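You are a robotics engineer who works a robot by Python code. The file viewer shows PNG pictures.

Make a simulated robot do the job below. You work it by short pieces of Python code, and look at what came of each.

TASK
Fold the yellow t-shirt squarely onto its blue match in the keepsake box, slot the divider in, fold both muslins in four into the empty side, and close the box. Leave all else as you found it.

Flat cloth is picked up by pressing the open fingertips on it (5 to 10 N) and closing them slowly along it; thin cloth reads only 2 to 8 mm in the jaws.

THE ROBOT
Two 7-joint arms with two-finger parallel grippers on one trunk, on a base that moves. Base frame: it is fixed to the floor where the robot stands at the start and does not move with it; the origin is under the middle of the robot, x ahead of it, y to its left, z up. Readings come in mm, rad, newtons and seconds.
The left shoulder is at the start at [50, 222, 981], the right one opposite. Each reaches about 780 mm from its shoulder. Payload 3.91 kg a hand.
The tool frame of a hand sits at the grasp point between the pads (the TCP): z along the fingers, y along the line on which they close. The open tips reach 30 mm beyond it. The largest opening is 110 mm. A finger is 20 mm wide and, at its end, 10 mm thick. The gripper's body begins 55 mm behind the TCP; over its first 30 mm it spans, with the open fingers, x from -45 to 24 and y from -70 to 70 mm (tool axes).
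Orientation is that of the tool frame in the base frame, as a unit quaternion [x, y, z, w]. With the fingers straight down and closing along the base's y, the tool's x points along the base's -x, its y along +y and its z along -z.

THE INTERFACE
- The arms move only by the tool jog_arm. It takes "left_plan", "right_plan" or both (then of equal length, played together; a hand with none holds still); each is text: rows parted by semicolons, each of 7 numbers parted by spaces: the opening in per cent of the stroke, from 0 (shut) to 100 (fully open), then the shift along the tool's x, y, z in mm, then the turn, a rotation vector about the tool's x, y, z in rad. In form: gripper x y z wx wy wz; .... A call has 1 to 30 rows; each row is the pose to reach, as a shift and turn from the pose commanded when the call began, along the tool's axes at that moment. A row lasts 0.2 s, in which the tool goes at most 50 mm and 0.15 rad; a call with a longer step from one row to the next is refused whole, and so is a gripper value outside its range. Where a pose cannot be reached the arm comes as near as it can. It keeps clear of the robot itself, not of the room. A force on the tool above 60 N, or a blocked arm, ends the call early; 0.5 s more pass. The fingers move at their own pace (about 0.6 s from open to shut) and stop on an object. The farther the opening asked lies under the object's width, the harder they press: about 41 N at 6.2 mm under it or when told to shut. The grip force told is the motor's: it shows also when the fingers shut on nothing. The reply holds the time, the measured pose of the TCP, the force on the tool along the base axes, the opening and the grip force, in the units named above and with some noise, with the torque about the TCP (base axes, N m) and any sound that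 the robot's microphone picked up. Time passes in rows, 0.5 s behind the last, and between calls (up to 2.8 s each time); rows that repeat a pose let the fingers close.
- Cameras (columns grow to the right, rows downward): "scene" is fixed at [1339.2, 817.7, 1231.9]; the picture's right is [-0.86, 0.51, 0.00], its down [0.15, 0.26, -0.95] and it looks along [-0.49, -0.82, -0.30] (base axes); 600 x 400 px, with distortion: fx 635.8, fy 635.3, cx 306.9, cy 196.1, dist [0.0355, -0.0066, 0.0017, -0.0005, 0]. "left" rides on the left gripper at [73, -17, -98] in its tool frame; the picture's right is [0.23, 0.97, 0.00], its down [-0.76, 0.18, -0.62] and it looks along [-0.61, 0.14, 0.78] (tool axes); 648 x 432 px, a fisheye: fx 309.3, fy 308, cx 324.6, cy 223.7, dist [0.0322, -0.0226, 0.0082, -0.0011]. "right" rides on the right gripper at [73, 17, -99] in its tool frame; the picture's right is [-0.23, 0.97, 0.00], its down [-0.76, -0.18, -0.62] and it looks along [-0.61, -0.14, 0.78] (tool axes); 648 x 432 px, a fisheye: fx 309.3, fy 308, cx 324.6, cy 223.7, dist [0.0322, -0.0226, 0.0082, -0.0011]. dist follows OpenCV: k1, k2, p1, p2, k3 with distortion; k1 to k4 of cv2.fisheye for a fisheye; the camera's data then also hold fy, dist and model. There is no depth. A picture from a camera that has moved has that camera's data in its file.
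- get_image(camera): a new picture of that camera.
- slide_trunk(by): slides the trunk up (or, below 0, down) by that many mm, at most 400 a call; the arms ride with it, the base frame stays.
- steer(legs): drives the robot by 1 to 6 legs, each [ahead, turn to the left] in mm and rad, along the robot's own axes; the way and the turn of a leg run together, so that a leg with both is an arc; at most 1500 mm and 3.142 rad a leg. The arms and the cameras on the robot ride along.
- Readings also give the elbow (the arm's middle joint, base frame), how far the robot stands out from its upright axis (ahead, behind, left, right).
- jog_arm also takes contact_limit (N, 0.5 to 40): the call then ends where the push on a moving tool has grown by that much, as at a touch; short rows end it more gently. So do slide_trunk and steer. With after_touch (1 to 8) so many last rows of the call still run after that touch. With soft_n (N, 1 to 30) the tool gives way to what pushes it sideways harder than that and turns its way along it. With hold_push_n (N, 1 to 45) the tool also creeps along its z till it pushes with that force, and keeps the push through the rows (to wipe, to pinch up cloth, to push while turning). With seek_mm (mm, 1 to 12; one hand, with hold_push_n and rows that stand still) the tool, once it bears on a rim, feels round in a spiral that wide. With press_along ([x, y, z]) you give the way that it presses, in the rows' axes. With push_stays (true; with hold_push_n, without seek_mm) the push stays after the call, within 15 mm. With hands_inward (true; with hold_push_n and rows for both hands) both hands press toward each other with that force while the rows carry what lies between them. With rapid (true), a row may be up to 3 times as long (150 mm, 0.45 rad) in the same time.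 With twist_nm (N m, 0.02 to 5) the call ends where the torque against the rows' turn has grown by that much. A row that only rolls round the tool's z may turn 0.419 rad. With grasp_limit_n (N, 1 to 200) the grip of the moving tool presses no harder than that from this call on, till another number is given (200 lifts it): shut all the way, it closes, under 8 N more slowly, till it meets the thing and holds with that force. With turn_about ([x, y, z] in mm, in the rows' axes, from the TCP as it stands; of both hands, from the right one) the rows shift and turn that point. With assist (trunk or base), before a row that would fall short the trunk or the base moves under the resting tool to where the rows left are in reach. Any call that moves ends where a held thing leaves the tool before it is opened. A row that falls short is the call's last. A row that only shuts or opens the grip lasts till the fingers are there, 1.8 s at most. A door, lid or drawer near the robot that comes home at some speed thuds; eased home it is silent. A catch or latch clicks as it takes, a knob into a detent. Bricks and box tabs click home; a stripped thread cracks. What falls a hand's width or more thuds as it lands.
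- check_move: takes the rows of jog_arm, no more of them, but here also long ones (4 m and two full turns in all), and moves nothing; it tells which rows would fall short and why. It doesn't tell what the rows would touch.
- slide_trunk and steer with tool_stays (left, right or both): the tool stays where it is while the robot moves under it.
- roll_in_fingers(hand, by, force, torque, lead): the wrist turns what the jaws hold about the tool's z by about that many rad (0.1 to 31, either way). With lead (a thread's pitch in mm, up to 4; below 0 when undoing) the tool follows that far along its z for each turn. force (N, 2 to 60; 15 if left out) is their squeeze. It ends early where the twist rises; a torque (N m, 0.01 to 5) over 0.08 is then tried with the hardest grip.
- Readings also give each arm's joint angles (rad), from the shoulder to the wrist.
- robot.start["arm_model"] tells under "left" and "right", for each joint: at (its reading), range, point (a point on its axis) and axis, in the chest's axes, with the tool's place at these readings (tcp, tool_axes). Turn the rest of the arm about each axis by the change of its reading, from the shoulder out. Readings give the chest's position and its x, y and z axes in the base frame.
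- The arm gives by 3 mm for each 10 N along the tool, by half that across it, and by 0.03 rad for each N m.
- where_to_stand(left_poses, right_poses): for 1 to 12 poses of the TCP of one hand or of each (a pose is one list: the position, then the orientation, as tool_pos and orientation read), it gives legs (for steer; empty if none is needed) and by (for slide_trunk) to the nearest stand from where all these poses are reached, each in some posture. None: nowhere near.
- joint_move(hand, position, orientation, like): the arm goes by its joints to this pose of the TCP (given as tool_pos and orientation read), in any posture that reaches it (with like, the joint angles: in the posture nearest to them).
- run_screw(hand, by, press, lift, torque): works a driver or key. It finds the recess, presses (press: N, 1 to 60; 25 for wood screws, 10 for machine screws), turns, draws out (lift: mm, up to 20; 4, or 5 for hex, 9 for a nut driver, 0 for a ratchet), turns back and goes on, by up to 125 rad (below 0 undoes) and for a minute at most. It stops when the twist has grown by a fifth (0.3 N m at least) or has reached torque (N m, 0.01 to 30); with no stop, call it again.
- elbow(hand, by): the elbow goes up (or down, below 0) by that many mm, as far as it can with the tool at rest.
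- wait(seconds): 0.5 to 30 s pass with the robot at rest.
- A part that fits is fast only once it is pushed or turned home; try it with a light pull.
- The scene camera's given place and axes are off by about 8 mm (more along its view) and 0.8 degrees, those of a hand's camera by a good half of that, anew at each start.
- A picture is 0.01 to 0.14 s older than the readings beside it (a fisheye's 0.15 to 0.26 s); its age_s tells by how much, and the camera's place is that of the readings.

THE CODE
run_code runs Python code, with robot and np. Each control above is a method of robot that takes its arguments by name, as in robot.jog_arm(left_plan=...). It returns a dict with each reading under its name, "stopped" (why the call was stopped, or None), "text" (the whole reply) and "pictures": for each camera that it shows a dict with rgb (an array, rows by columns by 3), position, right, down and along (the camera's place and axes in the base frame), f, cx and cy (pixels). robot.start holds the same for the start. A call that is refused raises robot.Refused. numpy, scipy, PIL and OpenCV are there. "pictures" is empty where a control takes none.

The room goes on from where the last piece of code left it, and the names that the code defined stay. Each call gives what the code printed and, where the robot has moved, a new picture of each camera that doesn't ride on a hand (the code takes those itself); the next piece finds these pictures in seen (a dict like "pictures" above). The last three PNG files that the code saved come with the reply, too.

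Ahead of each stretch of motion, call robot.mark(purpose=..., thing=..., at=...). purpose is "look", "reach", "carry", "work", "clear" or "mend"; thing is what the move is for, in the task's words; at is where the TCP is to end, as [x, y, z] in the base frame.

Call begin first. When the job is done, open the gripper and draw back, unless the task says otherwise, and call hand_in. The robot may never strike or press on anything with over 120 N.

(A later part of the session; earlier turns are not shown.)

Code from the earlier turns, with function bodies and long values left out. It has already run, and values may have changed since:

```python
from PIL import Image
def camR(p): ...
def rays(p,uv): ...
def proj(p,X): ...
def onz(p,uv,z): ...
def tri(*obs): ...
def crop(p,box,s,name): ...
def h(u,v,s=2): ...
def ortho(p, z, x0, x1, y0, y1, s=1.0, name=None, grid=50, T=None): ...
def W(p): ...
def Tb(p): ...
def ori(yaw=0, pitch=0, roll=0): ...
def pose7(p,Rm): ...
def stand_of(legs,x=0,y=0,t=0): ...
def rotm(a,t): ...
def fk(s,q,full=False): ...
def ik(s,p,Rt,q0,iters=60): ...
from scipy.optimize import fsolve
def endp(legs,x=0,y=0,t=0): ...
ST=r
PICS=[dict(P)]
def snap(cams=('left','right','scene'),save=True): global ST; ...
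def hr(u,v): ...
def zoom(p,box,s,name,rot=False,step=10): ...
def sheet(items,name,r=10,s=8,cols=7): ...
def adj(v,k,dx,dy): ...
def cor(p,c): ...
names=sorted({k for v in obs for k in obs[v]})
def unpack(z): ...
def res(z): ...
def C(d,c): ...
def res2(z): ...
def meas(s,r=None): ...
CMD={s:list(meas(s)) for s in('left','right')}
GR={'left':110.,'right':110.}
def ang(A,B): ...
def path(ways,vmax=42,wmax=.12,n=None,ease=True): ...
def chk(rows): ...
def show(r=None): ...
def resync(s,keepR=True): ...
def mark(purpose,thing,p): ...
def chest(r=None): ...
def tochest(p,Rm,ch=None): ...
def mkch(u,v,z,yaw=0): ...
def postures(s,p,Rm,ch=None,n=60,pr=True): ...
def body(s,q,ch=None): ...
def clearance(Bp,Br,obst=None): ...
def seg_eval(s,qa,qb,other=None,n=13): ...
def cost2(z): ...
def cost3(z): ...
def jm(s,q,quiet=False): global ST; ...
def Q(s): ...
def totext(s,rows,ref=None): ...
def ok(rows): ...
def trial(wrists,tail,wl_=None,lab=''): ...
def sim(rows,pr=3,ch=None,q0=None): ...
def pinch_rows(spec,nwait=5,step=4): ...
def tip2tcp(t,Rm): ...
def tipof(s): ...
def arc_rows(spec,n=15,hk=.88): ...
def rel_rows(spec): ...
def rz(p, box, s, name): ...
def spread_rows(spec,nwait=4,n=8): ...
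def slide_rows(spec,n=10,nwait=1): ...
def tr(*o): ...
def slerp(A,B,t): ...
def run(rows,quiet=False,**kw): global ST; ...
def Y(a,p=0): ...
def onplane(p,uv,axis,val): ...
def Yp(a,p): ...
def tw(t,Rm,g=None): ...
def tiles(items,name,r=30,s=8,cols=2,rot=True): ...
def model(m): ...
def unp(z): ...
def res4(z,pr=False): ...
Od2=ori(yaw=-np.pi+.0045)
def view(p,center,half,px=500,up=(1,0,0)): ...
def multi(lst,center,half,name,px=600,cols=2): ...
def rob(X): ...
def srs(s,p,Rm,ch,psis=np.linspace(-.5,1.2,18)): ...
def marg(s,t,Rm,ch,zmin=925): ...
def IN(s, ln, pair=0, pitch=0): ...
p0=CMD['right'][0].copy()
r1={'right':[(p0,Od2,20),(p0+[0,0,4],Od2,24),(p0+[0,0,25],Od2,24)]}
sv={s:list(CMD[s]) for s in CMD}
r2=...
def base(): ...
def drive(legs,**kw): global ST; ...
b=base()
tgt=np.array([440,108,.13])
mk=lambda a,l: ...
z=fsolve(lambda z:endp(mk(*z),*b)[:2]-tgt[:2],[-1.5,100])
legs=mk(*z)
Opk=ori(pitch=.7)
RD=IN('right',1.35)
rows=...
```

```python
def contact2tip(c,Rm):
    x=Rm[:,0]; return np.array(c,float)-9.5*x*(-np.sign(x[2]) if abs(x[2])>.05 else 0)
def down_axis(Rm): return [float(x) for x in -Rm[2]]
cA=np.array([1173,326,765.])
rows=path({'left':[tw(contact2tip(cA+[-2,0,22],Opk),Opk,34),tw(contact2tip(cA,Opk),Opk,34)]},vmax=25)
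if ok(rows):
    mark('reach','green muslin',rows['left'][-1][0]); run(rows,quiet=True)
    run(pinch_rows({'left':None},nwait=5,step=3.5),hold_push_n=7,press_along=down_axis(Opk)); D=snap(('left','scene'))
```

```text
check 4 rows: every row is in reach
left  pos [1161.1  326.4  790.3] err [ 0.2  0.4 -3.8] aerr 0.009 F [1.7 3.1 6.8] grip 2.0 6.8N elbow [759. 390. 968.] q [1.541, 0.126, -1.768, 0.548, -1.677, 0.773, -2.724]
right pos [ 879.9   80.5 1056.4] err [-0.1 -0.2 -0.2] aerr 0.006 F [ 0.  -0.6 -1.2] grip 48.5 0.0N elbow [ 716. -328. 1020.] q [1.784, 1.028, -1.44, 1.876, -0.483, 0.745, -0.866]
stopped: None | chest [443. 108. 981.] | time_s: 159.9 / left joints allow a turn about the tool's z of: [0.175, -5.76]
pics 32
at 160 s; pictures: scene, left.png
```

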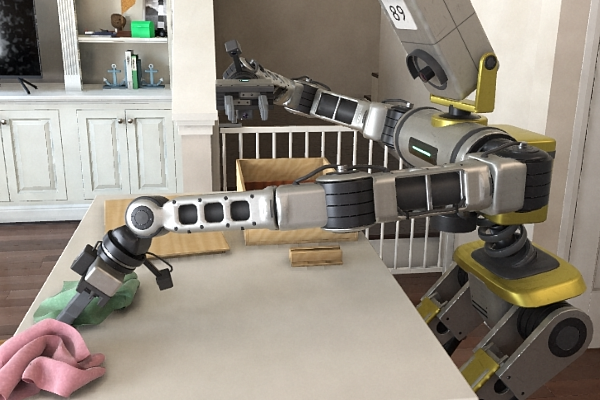

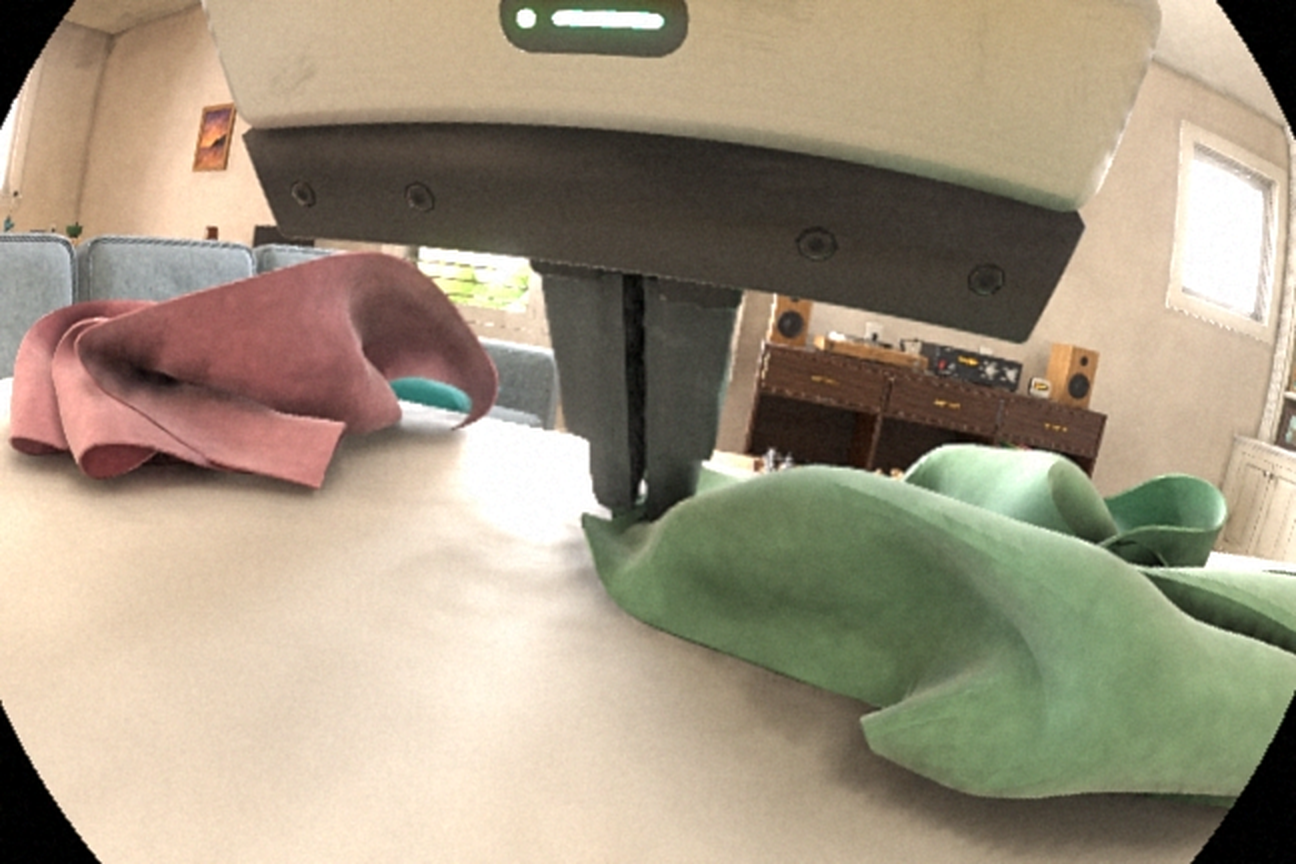

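```python
import inspect
show()
print(CMD, GR)
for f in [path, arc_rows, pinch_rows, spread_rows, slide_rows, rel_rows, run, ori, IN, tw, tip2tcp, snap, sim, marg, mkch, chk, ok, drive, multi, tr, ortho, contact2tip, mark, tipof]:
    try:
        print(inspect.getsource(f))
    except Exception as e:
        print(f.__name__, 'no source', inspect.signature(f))
```

```text
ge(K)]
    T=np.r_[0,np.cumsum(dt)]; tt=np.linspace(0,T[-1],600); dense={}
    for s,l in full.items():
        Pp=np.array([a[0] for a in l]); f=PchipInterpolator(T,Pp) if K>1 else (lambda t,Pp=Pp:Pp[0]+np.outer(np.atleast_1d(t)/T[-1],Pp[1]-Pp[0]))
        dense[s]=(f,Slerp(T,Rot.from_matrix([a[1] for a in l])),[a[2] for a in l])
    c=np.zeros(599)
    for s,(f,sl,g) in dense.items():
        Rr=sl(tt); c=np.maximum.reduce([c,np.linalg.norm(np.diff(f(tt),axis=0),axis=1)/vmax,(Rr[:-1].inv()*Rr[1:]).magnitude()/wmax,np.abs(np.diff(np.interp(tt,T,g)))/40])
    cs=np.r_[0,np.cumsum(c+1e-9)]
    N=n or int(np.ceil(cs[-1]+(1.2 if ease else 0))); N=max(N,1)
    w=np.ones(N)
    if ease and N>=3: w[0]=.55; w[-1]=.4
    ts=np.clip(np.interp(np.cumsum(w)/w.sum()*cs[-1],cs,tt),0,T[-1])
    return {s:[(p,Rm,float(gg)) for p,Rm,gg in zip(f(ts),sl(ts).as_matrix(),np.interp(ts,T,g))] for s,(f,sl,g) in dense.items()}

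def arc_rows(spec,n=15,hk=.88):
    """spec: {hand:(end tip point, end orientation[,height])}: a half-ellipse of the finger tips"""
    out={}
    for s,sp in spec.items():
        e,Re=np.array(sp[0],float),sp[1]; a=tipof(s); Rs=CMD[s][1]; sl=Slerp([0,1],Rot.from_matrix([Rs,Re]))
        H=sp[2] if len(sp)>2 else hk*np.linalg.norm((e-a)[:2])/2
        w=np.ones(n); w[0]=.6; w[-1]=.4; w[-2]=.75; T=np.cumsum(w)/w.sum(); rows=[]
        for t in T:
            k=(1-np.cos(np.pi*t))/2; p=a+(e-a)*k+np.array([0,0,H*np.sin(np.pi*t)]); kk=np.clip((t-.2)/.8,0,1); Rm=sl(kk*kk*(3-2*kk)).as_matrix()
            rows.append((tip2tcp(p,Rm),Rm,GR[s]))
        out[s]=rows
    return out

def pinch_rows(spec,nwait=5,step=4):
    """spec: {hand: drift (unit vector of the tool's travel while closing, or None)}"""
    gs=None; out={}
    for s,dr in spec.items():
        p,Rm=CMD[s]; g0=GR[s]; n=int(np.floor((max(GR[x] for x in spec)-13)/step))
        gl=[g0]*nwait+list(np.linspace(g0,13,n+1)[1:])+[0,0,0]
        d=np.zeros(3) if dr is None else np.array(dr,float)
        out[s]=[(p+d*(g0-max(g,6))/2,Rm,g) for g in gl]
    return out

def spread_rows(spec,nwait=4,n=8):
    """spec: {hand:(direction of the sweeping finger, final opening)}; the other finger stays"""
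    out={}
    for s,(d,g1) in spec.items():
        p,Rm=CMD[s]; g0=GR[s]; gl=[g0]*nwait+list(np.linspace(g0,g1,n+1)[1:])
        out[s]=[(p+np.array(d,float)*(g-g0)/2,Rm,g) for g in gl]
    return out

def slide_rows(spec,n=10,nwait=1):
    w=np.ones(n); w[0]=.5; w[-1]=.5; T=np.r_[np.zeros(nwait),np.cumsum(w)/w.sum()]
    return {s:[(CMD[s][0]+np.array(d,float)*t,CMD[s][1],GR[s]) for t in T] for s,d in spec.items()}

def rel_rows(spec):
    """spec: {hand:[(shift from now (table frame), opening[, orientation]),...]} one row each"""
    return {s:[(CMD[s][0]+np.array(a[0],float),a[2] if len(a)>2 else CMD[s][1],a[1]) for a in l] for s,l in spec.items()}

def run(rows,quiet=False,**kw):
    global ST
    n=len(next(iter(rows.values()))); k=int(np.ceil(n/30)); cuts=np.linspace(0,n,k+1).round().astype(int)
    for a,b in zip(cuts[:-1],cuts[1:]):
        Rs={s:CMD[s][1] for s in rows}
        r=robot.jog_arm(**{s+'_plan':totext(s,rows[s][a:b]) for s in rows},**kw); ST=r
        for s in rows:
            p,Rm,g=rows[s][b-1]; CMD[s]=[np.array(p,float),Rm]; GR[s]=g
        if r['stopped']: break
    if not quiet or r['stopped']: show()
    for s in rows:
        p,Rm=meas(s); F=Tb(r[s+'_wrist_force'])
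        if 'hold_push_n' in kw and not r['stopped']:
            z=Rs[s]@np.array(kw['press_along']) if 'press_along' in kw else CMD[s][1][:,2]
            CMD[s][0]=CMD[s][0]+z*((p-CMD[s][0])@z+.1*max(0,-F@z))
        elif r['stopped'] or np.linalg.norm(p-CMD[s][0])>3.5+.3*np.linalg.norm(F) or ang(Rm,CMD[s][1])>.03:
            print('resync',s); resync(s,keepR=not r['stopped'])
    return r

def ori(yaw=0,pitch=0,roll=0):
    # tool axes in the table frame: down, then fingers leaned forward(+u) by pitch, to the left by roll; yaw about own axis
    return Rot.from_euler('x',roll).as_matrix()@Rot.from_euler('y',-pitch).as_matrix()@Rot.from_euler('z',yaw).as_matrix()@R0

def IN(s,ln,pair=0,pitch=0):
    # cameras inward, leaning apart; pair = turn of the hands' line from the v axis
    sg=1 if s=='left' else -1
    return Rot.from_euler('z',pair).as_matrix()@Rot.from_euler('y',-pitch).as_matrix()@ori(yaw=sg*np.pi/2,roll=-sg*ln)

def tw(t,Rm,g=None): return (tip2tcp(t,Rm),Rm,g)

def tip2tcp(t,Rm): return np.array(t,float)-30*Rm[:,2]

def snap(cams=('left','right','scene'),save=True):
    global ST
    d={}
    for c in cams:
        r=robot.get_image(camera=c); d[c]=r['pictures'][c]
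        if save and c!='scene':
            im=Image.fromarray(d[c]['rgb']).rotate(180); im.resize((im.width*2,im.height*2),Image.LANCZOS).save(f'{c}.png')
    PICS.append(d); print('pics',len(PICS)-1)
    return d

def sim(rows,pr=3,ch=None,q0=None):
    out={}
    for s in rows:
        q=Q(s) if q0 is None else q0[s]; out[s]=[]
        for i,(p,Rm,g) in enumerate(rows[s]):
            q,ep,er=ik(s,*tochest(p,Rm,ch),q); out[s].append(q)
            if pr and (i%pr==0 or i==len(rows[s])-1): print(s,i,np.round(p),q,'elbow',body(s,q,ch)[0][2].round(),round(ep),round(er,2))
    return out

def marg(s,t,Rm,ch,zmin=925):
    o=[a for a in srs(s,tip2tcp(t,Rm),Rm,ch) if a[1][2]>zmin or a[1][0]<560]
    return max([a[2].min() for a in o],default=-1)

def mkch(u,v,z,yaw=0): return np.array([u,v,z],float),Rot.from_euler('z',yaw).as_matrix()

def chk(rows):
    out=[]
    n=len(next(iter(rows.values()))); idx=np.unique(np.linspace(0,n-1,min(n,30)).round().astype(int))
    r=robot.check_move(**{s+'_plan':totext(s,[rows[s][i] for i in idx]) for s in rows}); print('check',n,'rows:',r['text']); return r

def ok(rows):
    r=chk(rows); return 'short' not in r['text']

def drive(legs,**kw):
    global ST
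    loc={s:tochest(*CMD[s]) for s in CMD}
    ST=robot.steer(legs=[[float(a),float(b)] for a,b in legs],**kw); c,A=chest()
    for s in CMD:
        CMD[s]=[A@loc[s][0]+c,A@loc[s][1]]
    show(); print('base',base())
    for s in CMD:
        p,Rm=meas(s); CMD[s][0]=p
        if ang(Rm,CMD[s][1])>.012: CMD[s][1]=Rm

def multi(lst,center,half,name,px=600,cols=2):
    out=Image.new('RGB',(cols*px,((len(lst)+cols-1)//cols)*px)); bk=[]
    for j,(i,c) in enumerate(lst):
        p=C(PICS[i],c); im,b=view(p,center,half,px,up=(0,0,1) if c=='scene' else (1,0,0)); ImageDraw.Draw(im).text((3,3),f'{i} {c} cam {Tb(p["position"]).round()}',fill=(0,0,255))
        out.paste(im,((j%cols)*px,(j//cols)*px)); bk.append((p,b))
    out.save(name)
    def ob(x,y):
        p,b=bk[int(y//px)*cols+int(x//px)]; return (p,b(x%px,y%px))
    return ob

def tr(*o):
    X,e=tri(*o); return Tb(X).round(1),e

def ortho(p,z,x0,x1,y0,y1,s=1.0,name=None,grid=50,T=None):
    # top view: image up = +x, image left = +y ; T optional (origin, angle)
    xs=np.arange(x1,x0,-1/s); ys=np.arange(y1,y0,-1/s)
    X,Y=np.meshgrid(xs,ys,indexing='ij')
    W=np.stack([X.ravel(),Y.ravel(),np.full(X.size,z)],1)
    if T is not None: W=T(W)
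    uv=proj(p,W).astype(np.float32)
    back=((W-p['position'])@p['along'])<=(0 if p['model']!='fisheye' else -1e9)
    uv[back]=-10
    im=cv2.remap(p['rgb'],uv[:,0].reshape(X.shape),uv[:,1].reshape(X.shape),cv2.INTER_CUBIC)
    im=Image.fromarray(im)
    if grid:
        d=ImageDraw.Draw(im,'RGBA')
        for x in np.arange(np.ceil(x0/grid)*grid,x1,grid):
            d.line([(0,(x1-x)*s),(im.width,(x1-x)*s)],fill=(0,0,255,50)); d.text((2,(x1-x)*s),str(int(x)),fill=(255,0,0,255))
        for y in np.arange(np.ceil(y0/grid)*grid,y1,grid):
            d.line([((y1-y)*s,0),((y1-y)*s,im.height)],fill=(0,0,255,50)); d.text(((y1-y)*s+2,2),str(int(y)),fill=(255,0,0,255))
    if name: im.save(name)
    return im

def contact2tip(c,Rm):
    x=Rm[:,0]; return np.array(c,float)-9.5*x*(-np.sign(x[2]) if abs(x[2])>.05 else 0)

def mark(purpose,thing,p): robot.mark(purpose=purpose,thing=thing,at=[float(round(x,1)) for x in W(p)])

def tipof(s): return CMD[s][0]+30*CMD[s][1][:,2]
at 160 s; pictures: none, as the robot has not moved
```

```python
show()
for s in CMD: print(s, CMD[s][0].round(1), tipof(s).round(1), GR[s], Q(s).round(2))
print(base())
D=snap()
zoom(D['scene'],(0,0,600,400),2,'scene2.png')
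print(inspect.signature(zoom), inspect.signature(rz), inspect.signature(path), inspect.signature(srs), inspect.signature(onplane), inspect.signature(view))
```

```text
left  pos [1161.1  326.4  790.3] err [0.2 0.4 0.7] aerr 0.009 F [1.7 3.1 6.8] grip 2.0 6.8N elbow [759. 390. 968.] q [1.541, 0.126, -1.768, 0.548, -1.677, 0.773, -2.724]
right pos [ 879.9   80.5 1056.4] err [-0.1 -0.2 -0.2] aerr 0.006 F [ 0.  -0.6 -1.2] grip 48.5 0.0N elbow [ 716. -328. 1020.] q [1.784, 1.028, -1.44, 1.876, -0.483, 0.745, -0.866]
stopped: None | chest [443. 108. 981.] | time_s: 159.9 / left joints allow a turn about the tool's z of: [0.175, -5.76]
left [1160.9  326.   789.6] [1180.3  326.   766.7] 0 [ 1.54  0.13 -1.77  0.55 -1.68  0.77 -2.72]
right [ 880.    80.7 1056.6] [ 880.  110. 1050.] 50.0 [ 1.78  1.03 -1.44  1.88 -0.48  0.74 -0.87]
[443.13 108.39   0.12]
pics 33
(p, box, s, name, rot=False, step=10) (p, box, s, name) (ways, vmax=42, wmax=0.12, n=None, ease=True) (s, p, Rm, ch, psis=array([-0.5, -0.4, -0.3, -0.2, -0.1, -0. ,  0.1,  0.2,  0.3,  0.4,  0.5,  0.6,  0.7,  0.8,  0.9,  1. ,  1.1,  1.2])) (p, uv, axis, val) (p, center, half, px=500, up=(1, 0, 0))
at 160 s; pictures: left.png, right.png, scene2.png
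```

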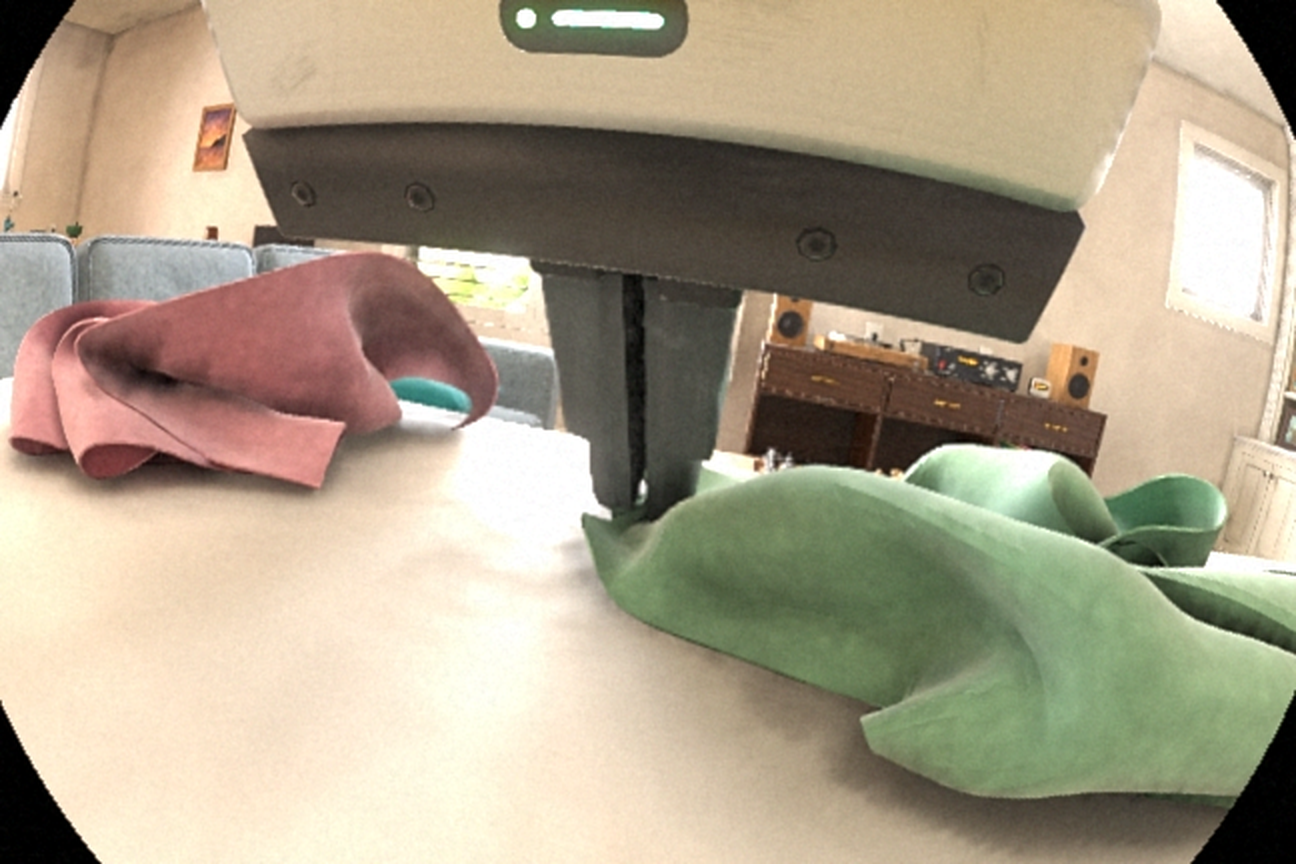

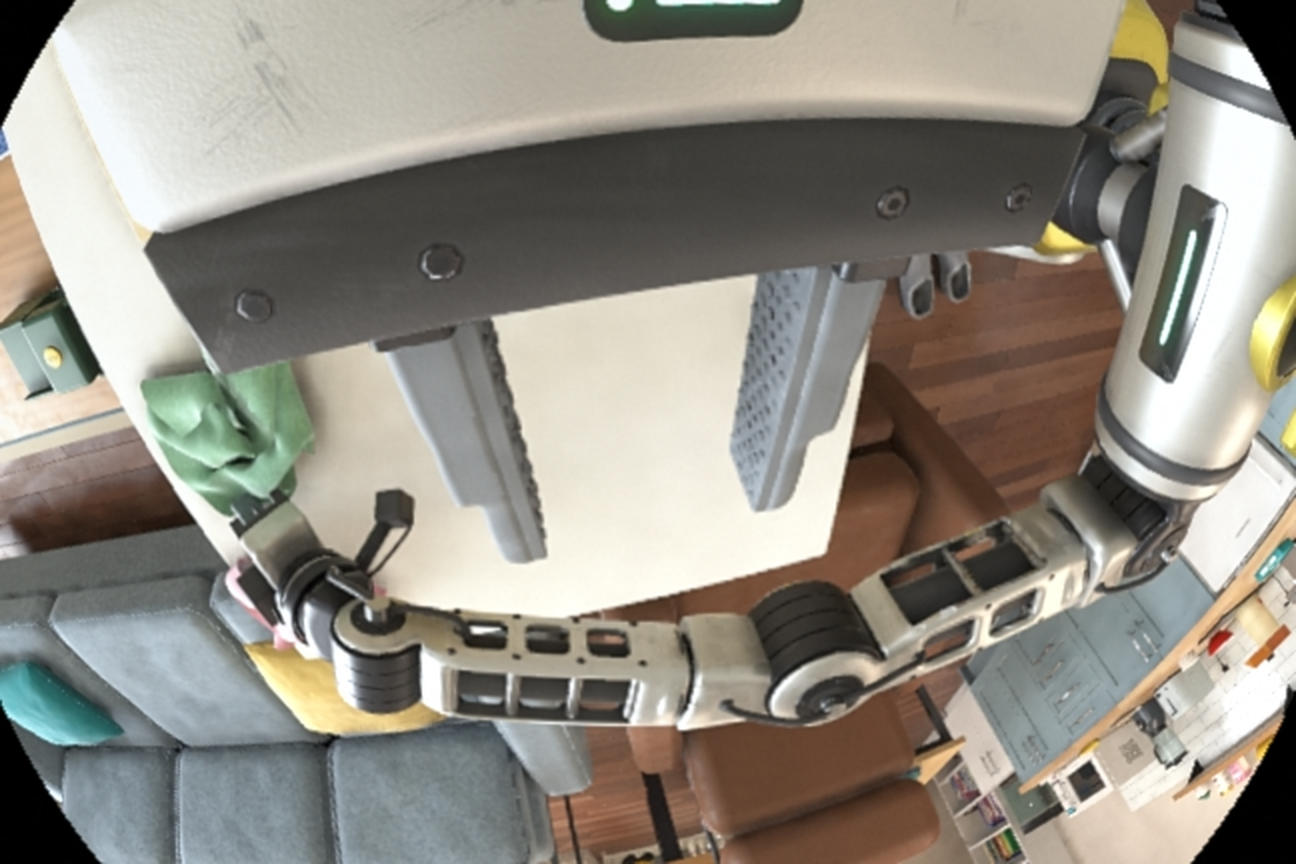

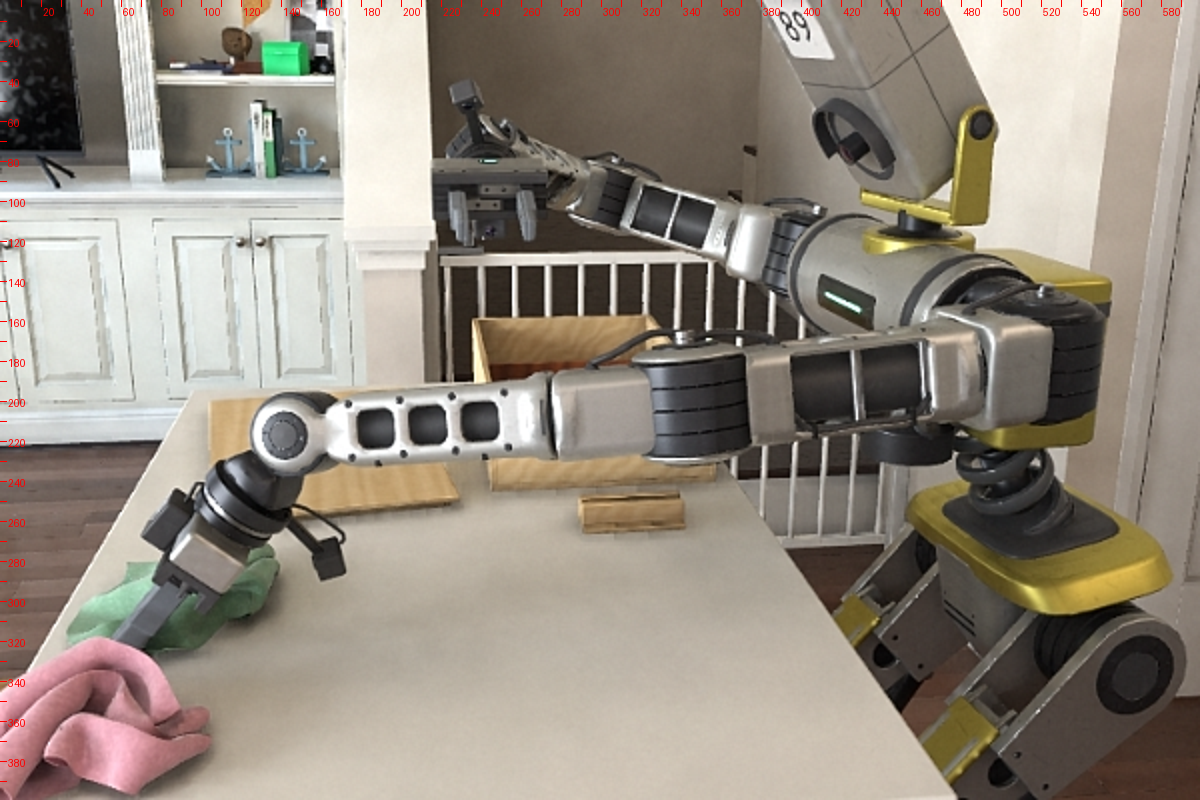

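```python
ch=chest()
for z in (1100,1150,1200,1250):
  for u in (860,920):
    print(z,u,[ (nm,round(marg('left',(u,330,z),Rm,ch),2)) for nm,Rm in [('pk',Opk),('IN.3',IN('left',.3)),('IN.6',IN('left',.6)),('IN.9',IN('left',.9)),('IN.6p.4',IN('left',.6,0,.4)),('IN.3p.7',IN('left',.3,0,.7)),('IN1.2',IN('left',1.2))]])
```

```text
1100 860 [('pk', np.float64(0.44)), ('IN.3', np.float64(0.24)), ('IN.6', np.float64(0.33)), ('IN.9', np.float64(0.43)), ('IN.6p.4', np.float64(0.56)), ('IN.3p.7', np.float64(0.61)), ('IN1.2', np.float64(0.55))]
1100 920 [('pk', np.float64(0.55)), ('IN.3', np.float64(0.14)), ('IN.6', np.float64(0.22)), ('IN.9', np.float64(0.32)), ('IN.6p.4', np.float64(0.6)), ('IN.3p.7', np.float64(0.64)), ('IN1.2', np.float64(0.43))]
1150 860 [('pk', np.float64(0.38)), ('IN.3', np.float64(0.08)), ('IN.6', np.float64(0.19)), ('IN.9', np.float64(0.31)), ('IN.6p.4', np.float64(0.47)), ('IN.3p.7', np.float64(0.53)), ('IN1.2', np.float64(0.47))]
1150 920 [('pk', np.float64(0.48)), ('IN.3', -1), ('IN.6', np.float64(-0.1)), ('IN.9', np.float64(0.13)), ('IN.6p.4', np.float64(0.5)), ('IN.3p.7', np.float64(0.56)), ('IN1.2', np.float64(0.32))]
1200 860 [('pk', np.float64(0.34)), ('IN.3', np.float64(-0.26)), ('IN.6', np.float64(-0.05)), ('IN.9', np.float64(0.15)), ('IN.6p.4', np.float64(0.36)), ('IN.3p.7', np.float64(0.45)), ('IN1.2', np.float64(0.36))]
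1200 920 [('pk', np.float64(0.39)), ('IN.3', -1), ('IN.6', -1), ('IN.9', -1), ('IN.6p.4', np.float64(0.36)), ('IN.3p.7', np.float64(0.5)), ('IN1.2', np.float64(0.13))]
1250 860 [('pk', np.float64(0.26)), ('IN.3', -1), ('IN.6', -1), ('IN.9', -1), ('IN.6p.4', np.float64(0.25)), ('IN.3p.7', np.float64(0.35)), ('IN1.2', np.float64(0.21))]
1250 920 [('pk', np.float64(0.34)), ('IN.3', -1), ('IN.6', -1), ('IN.9', -1), ('IN.6p.4', -1), ('IN.3p.7', np.float64(0.4)), ('IN1.2', -1)]
at 160 s; pictures: none, as the robot has not moved
```

```python
HL=IN('left',.6,0,.4)
rows=path({'left':[tw((1172,324,830),Opk),tw((1080,320,1000),slerp(Opk,HL,.35)),tw((885,330,1170),HL)]},vmax=36)
if ok(rows):
    mark('carry','green muslin',rows['left'][-1][0]); run(rows)
    D=snap(); zoom(D['scene'],(0,0,600,400),2,'scene2.png')
```

```text
check 19 rows: every row is in reach
left  pos [ 875.7  347.2 1189.1] err [ 0.3  0.3 -3.7] aerr 0.005 F [ 0.8  2.4 -0.2] grip 1.7 6.4N elbow [ 626.  537. 1130.] q [2.236, 0.716, -1.375, 1.173, -0.918, 1.689, -1.031]
right pos [ 880.6   80.7 1056. ] err [ 0.6 -0.  -0.6] aerr 0.008 F [-0.1 -1.3 -1.8] grip 48.5 0.1N elbow [ 716. -328. 1019.] q [1.784, 1.028, -1.44, 1.874, -0.482, 0.745, -0.866]
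stopped: None | chest [444. 109. 981.] | time_s: 164.0 / left joints allow a turn about the tool's z of: [2.094, -4.363]
pics 34
at 165 s; pictures: scene, left.png, right.png, scene2.png
```

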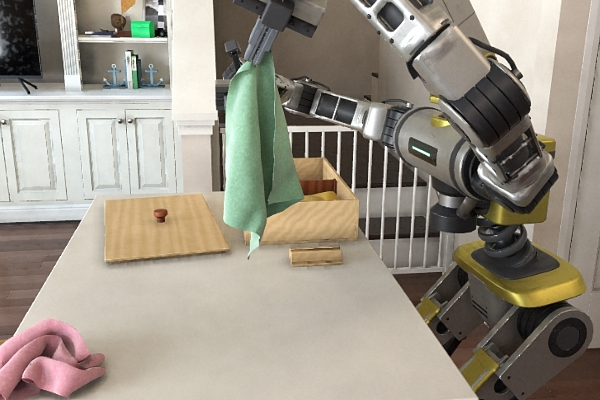

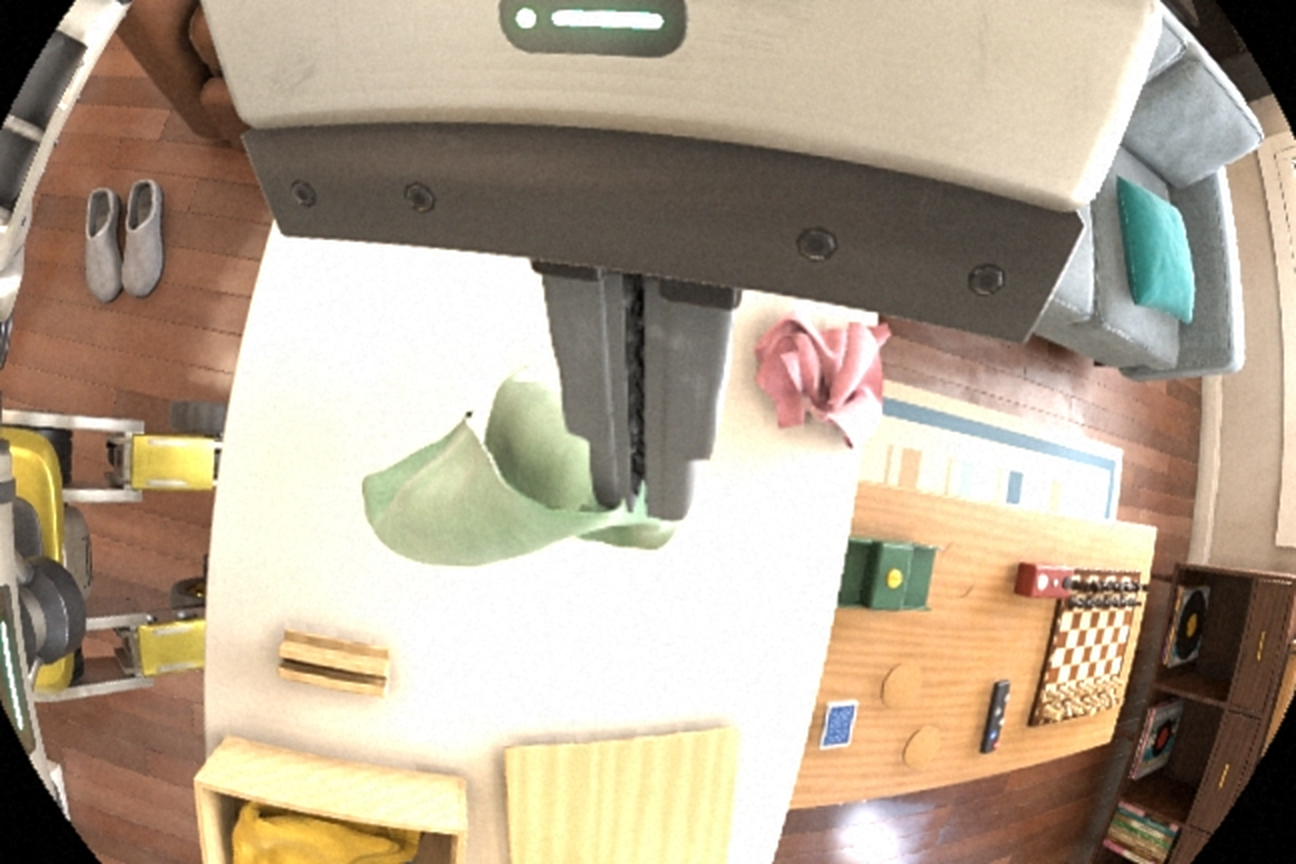

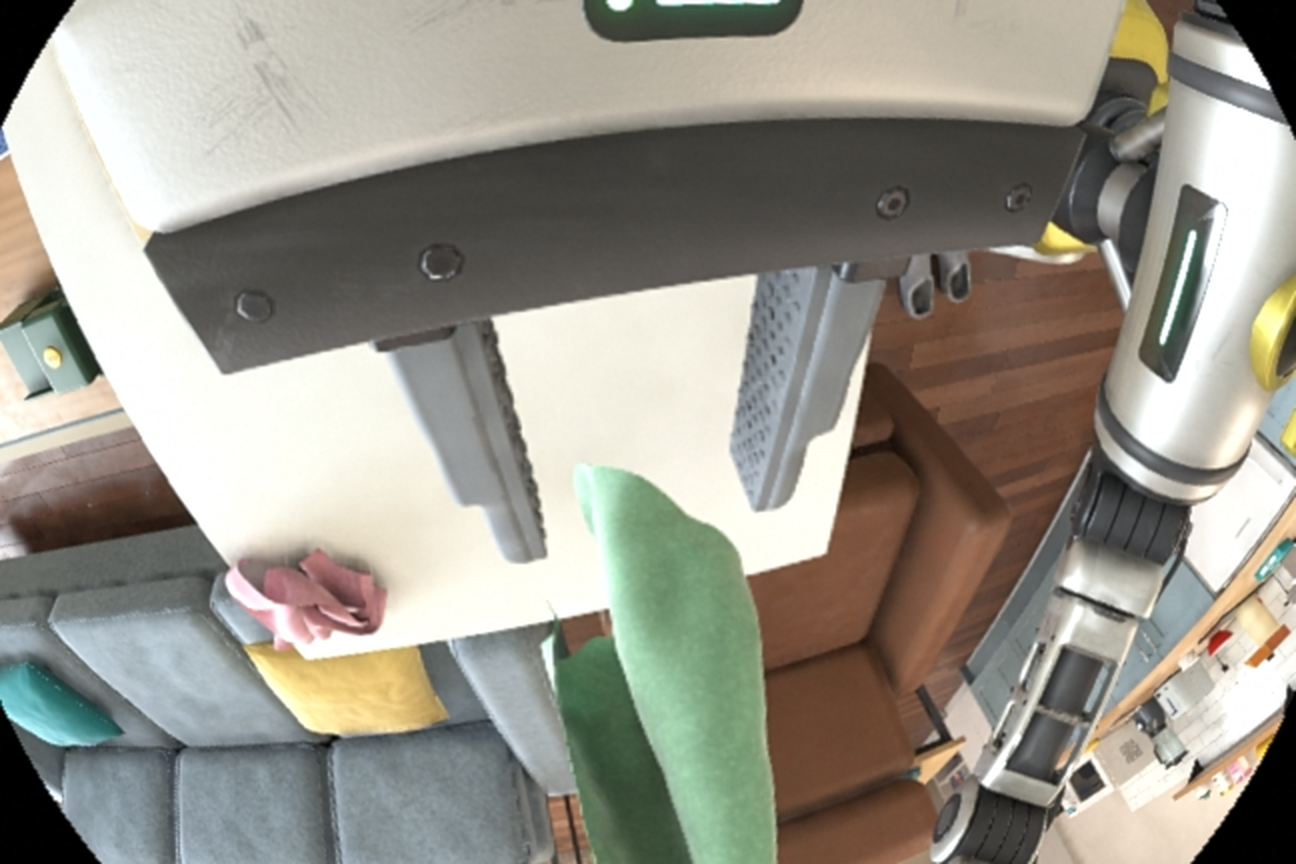

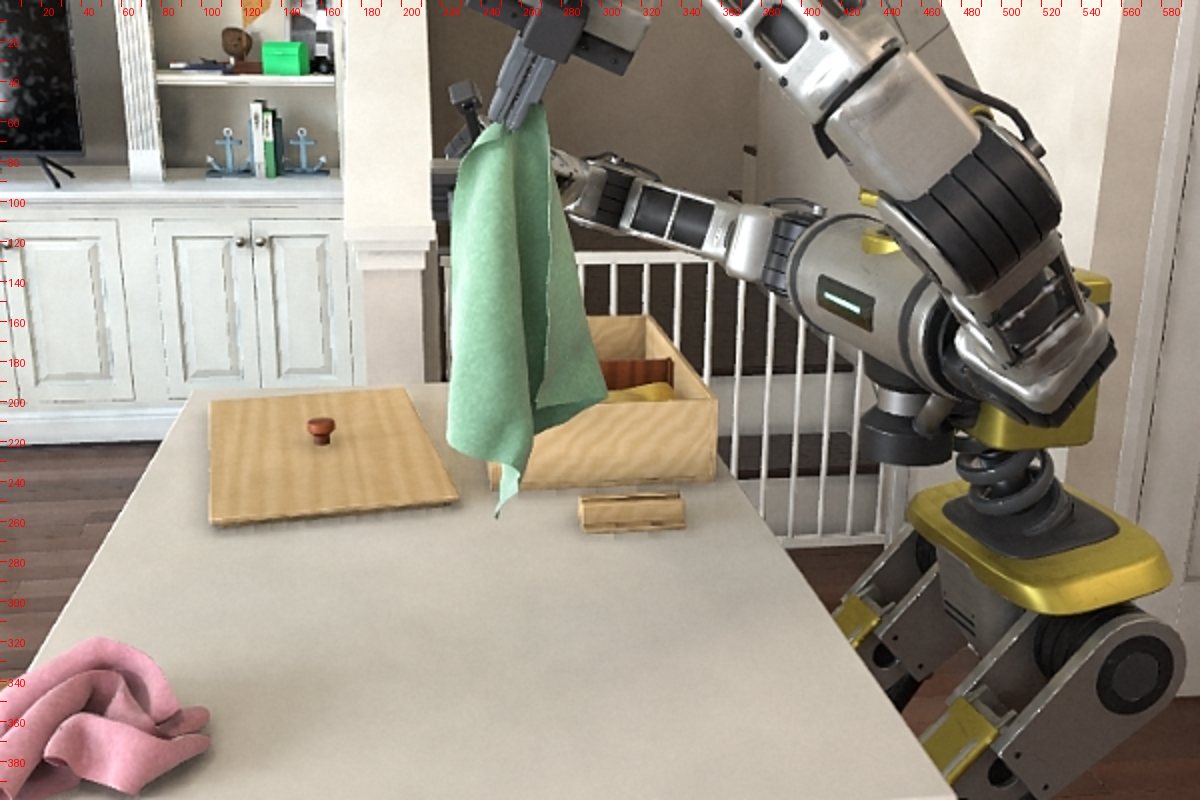

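```python
D=snap(save=False)
zoom(D['scene'],(200,35,330,275),4.5,'a.png')
rz(D['left'],(340,330,720,600),3,'b.png')
rz(D['right'],(480,440,860,864),2.5,'c.png')
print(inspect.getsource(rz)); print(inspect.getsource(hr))
```

```text
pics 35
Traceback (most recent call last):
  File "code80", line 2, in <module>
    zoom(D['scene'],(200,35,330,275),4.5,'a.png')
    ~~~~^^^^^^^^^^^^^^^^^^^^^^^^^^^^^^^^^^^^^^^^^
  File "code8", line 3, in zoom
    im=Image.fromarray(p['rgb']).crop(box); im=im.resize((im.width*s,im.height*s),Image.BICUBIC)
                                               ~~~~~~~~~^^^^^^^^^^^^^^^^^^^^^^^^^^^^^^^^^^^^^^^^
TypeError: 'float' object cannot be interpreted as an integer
at 167 s; pictures: none, as the robot has not moved
```

```python
zoom(D['scene'],(200,35,330,275),5,'a.png')
rz(D['left'],(340,330,720,600),3,'b.png')
rz(D['right'],(480,440,860,864),2,'c.png')
```

```text
at 167 s; pictures: a.png, b.png, c.png
```

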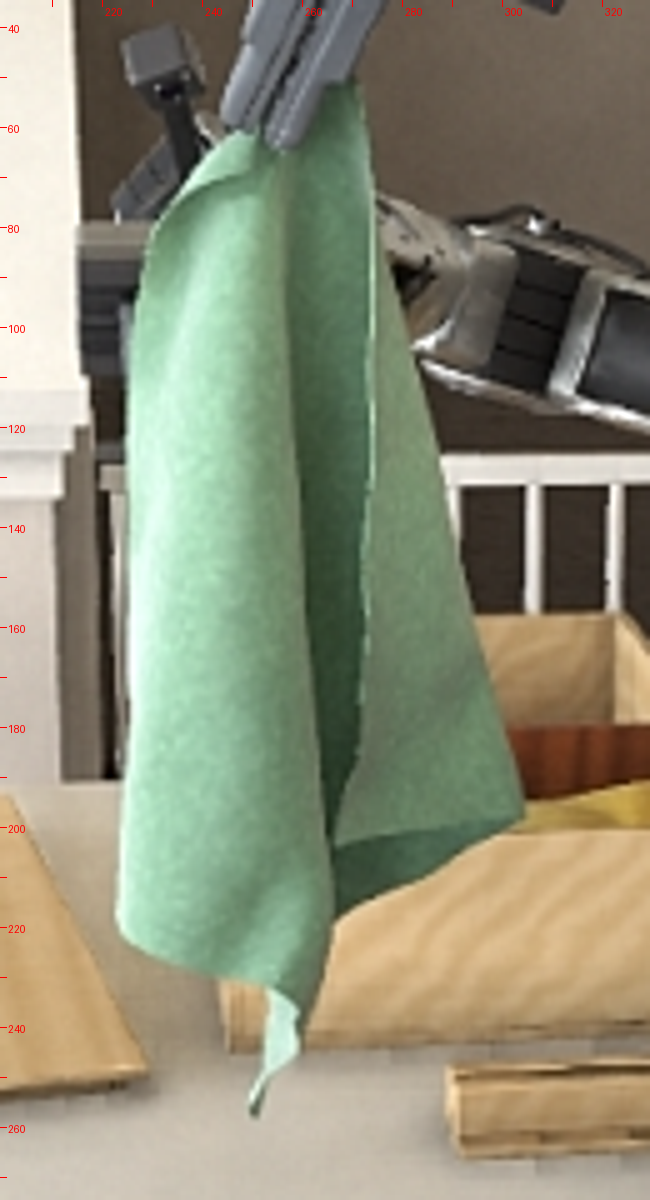

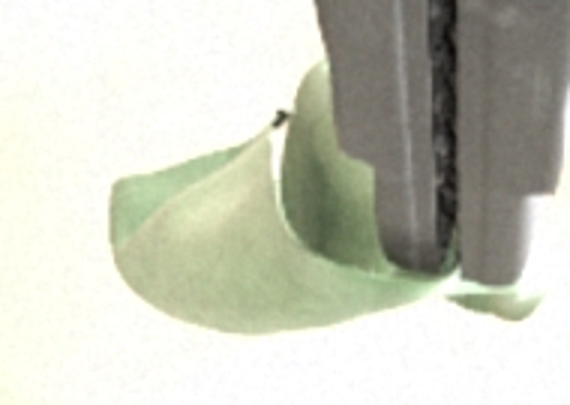

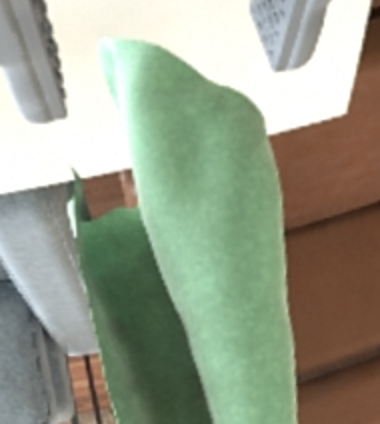

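```python
S,L,R_=C(D,'scene'),C(D,'left'),C(D,'right')
print('cams',[Tb(c['position']).round() for c in (S,L,R_)])
print('C s+l',tr((S,(250.5,257)),(L,hr(468,413))))
print('B s+l',tr((S,(266,203)),(L,hr(468,413))))
print('C s+r',tr((S,(250.5,257)),(R_,hr(580,468))), tr((S,(250.5,257)),(R_,hr(550,603))))
print('fold s+l',tr((S,(304,198)),(L,hr(364,482))),'s+r',tr((S,(304,198)),(R_,hr(735,545))))
ob=multi([(35,'scene'),(35,'right'),(35,'left')],W((880,320,950)),130,'a.png',px=600,cols=3) if False else None
```

```text
cams [array([ 947., 1250., 1235.]), array([ 843.,  338., 1317.]), array([ 898.,   -0., 1150.])]
C s+l (array([861.6, 340. , 867.4]), [30.6, 30.6])
B s+l (array([850.7, 339.4, 952.9]), [17.4, 17.4])
C s+r (array([887.5, 284.7, 844.9]), [1.3, 1.3]) (array([910.9, 377.8, 883.2]), [16.4, 16.4])
fold s+l (array([791.1, 287.1, 944.6]), [11.7, 11.7]) s+r (array([805.8, 282.6, 940.2]), [4.0, 4.0])
at 167 s; pictures: none, as the robot has not moved
```

```python
Ds=[snap(save=False) for _ in range(3)]
D=Ds[-1]; S,L,R_=C(D,'scene'),C(D,'left'),C(D,'right')
ob=multi([(len(PICS)-1,'scene'),(len(PICS)-1,'right')],(880,320,960),150,'a.png',px=700,cols=2)
im=Image.fromarray(D['left']['rgb']).rotate(180).crop((170,170,360,300)); im.resize((im.width*7,im.height*7),Image.BICUBIC).save('b.png')
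for v in (260,280,300,320,340,360,380):
    X=onplane(R_,[hr(550,603)],1,v)[0]
    print(v,X.round(),'d',np.linalg.norm(X-np.array([885,330,1166])).round(),'scene',proj(S,W(X)).round(),'left2x',((np.array([647,431])-proj(L,W(X))[0])*2).round())
for v in (300,320,340,360,380,400):
    X=onplane(S,[(266,203)],1,v)[0]
    print('B',v,X.round(),'d',np.linalg.norm(X-np.array([885,330,1166])).round(),'left2x',((np.array([647,431])-proj(L,W(X))[0])*2).round())
```

```text
pics 36
pics 37
pics 38
260 [918. 260. 966.] d 214.0 scene [[230. 181.]] left2x [586. 576.]
280 [920. 280. 952.] d 223.0 scene [[230. 193.]] left2x [590. 539.]
300 [921. 300. 938.] d 233.0 scene [[230. 206.]] left2x [595. 504.]
320 [923. 320. 924.] d 246.0 scene [[229. 219.]] left2x [599. 472.]
340 [924. 340. 909.] d 260.0 scene [[229. 232.]] left2x [603. 442.]
360 [926. 360. 895.] d 275.0 scene [[228. 245.]] left2x [607. 413.]
380 [928. 380. 881.] d 292.0 scene [[228. 259.]] left2x [611. 387.]
B 300 [865. 300. 941.] d 228.0 left2x [506. 489.]
B 320 [867. 320. 947.] d 220.0 left2x [516. 458.]
B 340 [868. 340. 953.] d 214.0 left2x [526. 426.]
B 360 [870. 360. 959.] d 209.0 left2x [536. 393.]
B 380 [872. 380. 965.] d 207.0 left2x [547. 359.]
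B 400 [873. 400. 972.] d 207.0 left2x [559. 324.]
at 167 s; pictures: a.png, b.png
```

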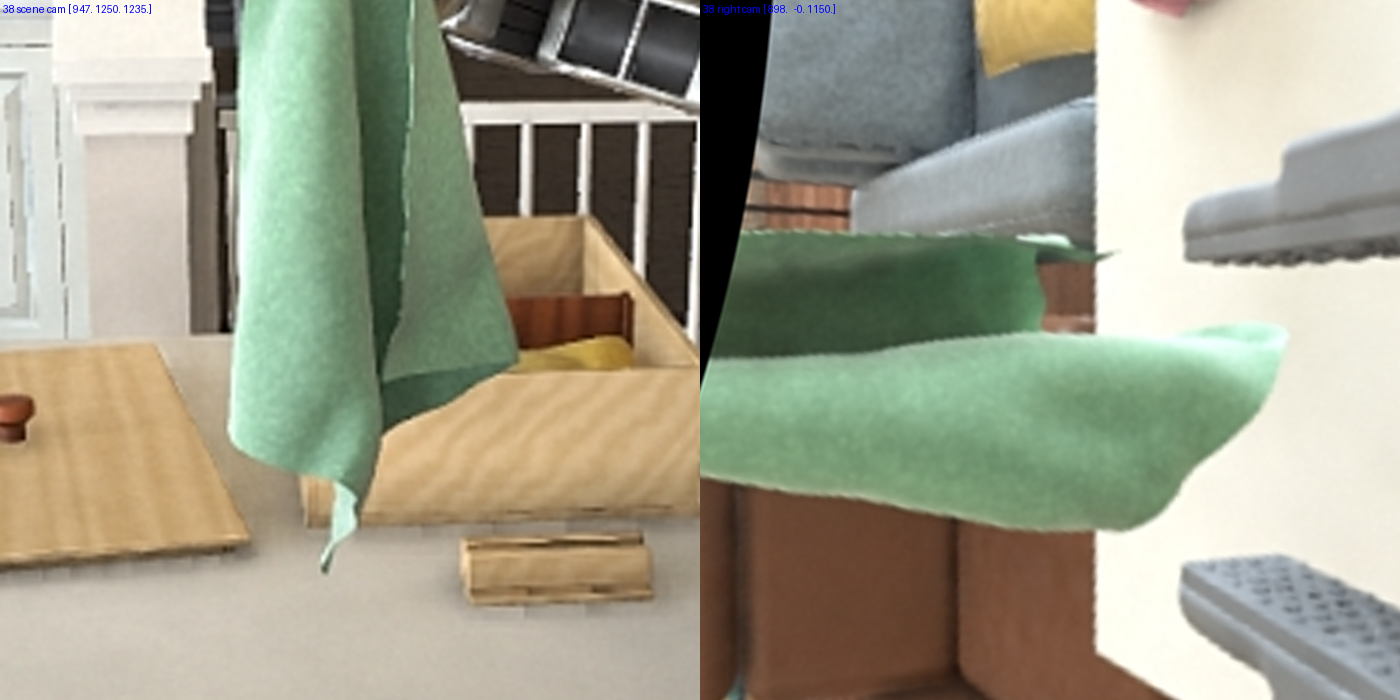

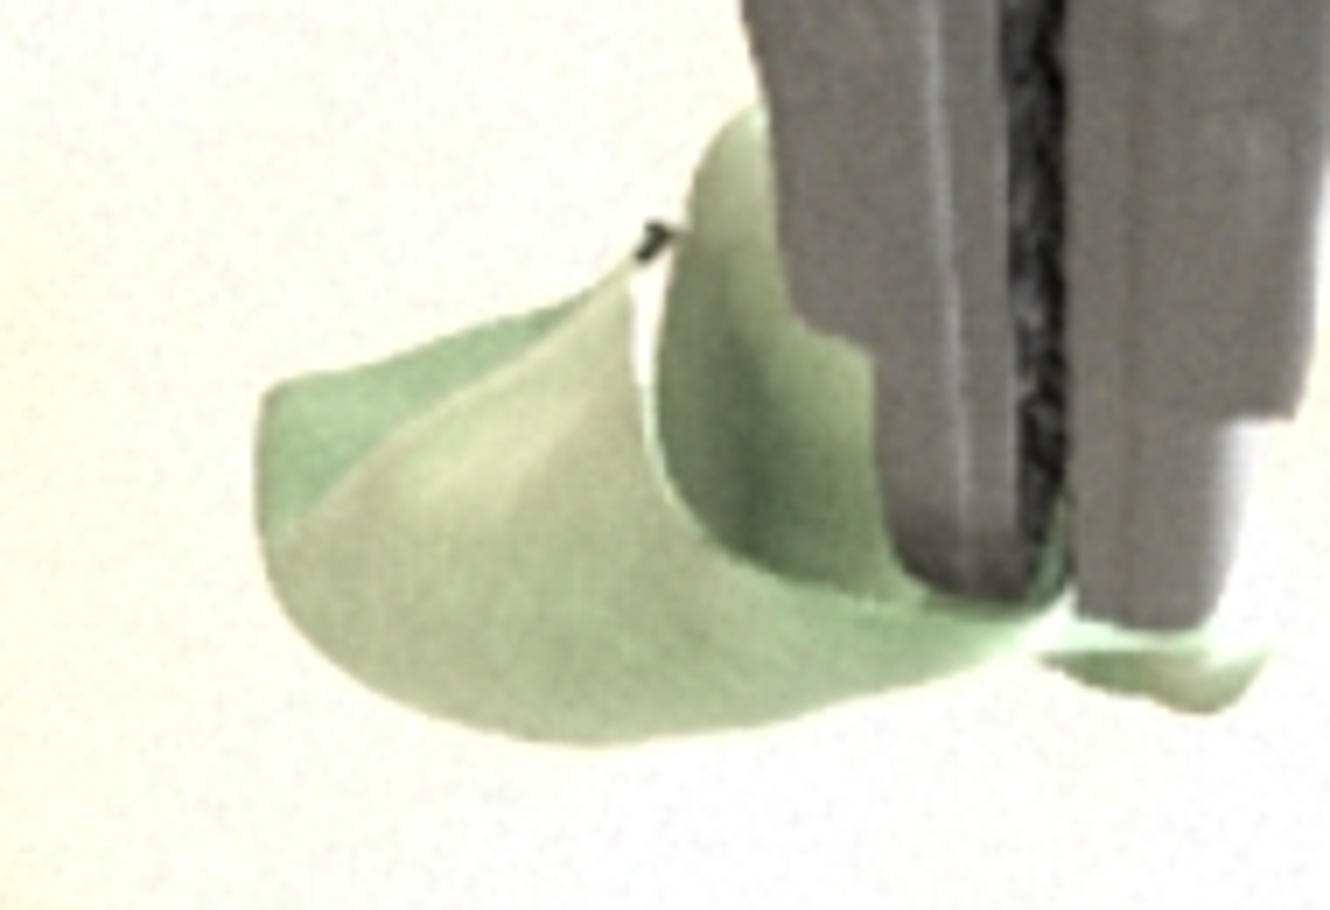

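```python
RG=IN('right',1.48)
print(marg('right',(921,325,950),RG,chest()))
rows=path({'right':[tw((921,245,952),RG,38)]},vmax=40)
if ok(rows):
    mark('reach','green muslin',rows['right'][-1][0]); run(rows)
    D=snap(); ob=multi([(38,'right'),(len(PICS)-1,'right')],(915,305,945),70,'a.png',px=600,cols=2)
```

```text
Traceback (most recent call last):
  File "code84", line 2, in <module>
    print(marg('right',(921,325,950),RG,chest()))
          ~~~~^^^^^^^^^^^^^^^^^^^^^^^^^^^^^^^^^^
  File "code71", line 25, in marg
    o=[a for a in srs(s,tip2tcp(t,Rm),Rm,ch) if a[1][2]>zmin or a[1][0]<560]
                  ~~~^^^^^^^^^^^^^^^^^^^^^^^
  File "code71", line 20, in srs
    q=np.array([q1,q2,q3,q4,q5,q6,q7]); out.append((q,ch[1]@el+ch[0],np.minimum(q-RG[s][:,0],RG[s][:,1]-q)))
                                                                                  ~~^^^
IndexError: only integers, slices (`:`), ellipsis (`...`), numpy.newaxis (`None`) and integer or boolean arrays are valid indices
at 167 s; pictures: none, as the robot has not moved
```

```python
import types
used={}
for k,f in list(globals().items()):
    if isinstance(f,types.FunctionType) and f.__globals__ is globals():
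        def names(c):
            o=set(c.co_names)
            for x in c.co_consts:
                if isinstance(x,types.CodeType): o|=names(x)
            return o
        for n in names(f.__code__):
            if n in globals() and not isinstance(globals()[n],(types.FunctionType,types.ModuleType,type)): used.setdefault(n,[]).append(k)
print(used)
print(robot.start['arm_model']['right'].keys() if isinstance(robot.start['arm_model']['right'],dict) else type(robot.start['arm_model']['right']))
```

```text
{'line': ['ortho', 'zoom', 'sheet'], 'RT': ['W', 'Tb', 'pose7', 'meas', 'chest'], 'R0': ['ori', 'srs'], 'TH': ['stand_of'], 'AX': ['fk'], 'PT': ['fk'], 'AM': ['fk', 'ik', 'postures'], 'r_': ['ik', 'unpack', 'path', 'slide_rows', 'unp'], 'b': ['mk'], 'tgt': ['mk'], 'robot': ['snap', 'chk', 'run', 'mark', 'jm', 'drive'], 'PICS': ['snap', 'res4', 'multi'], 'obs': ['adj', 'res'], 'camof': ['res'], 'VW': ['res'], 'CAL': ['C'], 'TIP': ['res2', 'res4'], 'D1': ['res2', 'res4'], 'ST1': ['res2', 'res4'], 'ST': ['meas', 'show', 'run', 'chest', 'jm', 'Q', 'drive'], 'CMD': ['path', 'totext', 'show', 'resync', 'run', 'jm', 'pinch_rows', 'tipof', 'arc_rows', 'rel_rows', 'spread_rows', 'slide_rows', 'drive', 'f'], 'GR': ['path', 'run', 'pinch_rows', 'arc_rows', 'spread_rows', 'slide_rows'], 'rng': ['postures'], 'OBST': ['clearance'], 'oth': ['cost', 'cost2', 'cost3'], 'qR': ['cost', 'cost2', 'cost3'], 'qe': ['cost'], 'qg': ['cost2', 'cost3'], 'goal': ['cost2', 'cost3'], 'O': ['cost3'], 'wr': ['trial'], 'wl': ['trial'], 'free': ['unp'], 'PK': ['unp'], 'OB': ['res4'], 'RG': ['srs']}
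dict_keys(['at', 'range', 'point', 'axis', 'slides', 'tcp', 'tool_axes'])
at 167 s; pictures: none, as the robot has not moved
```

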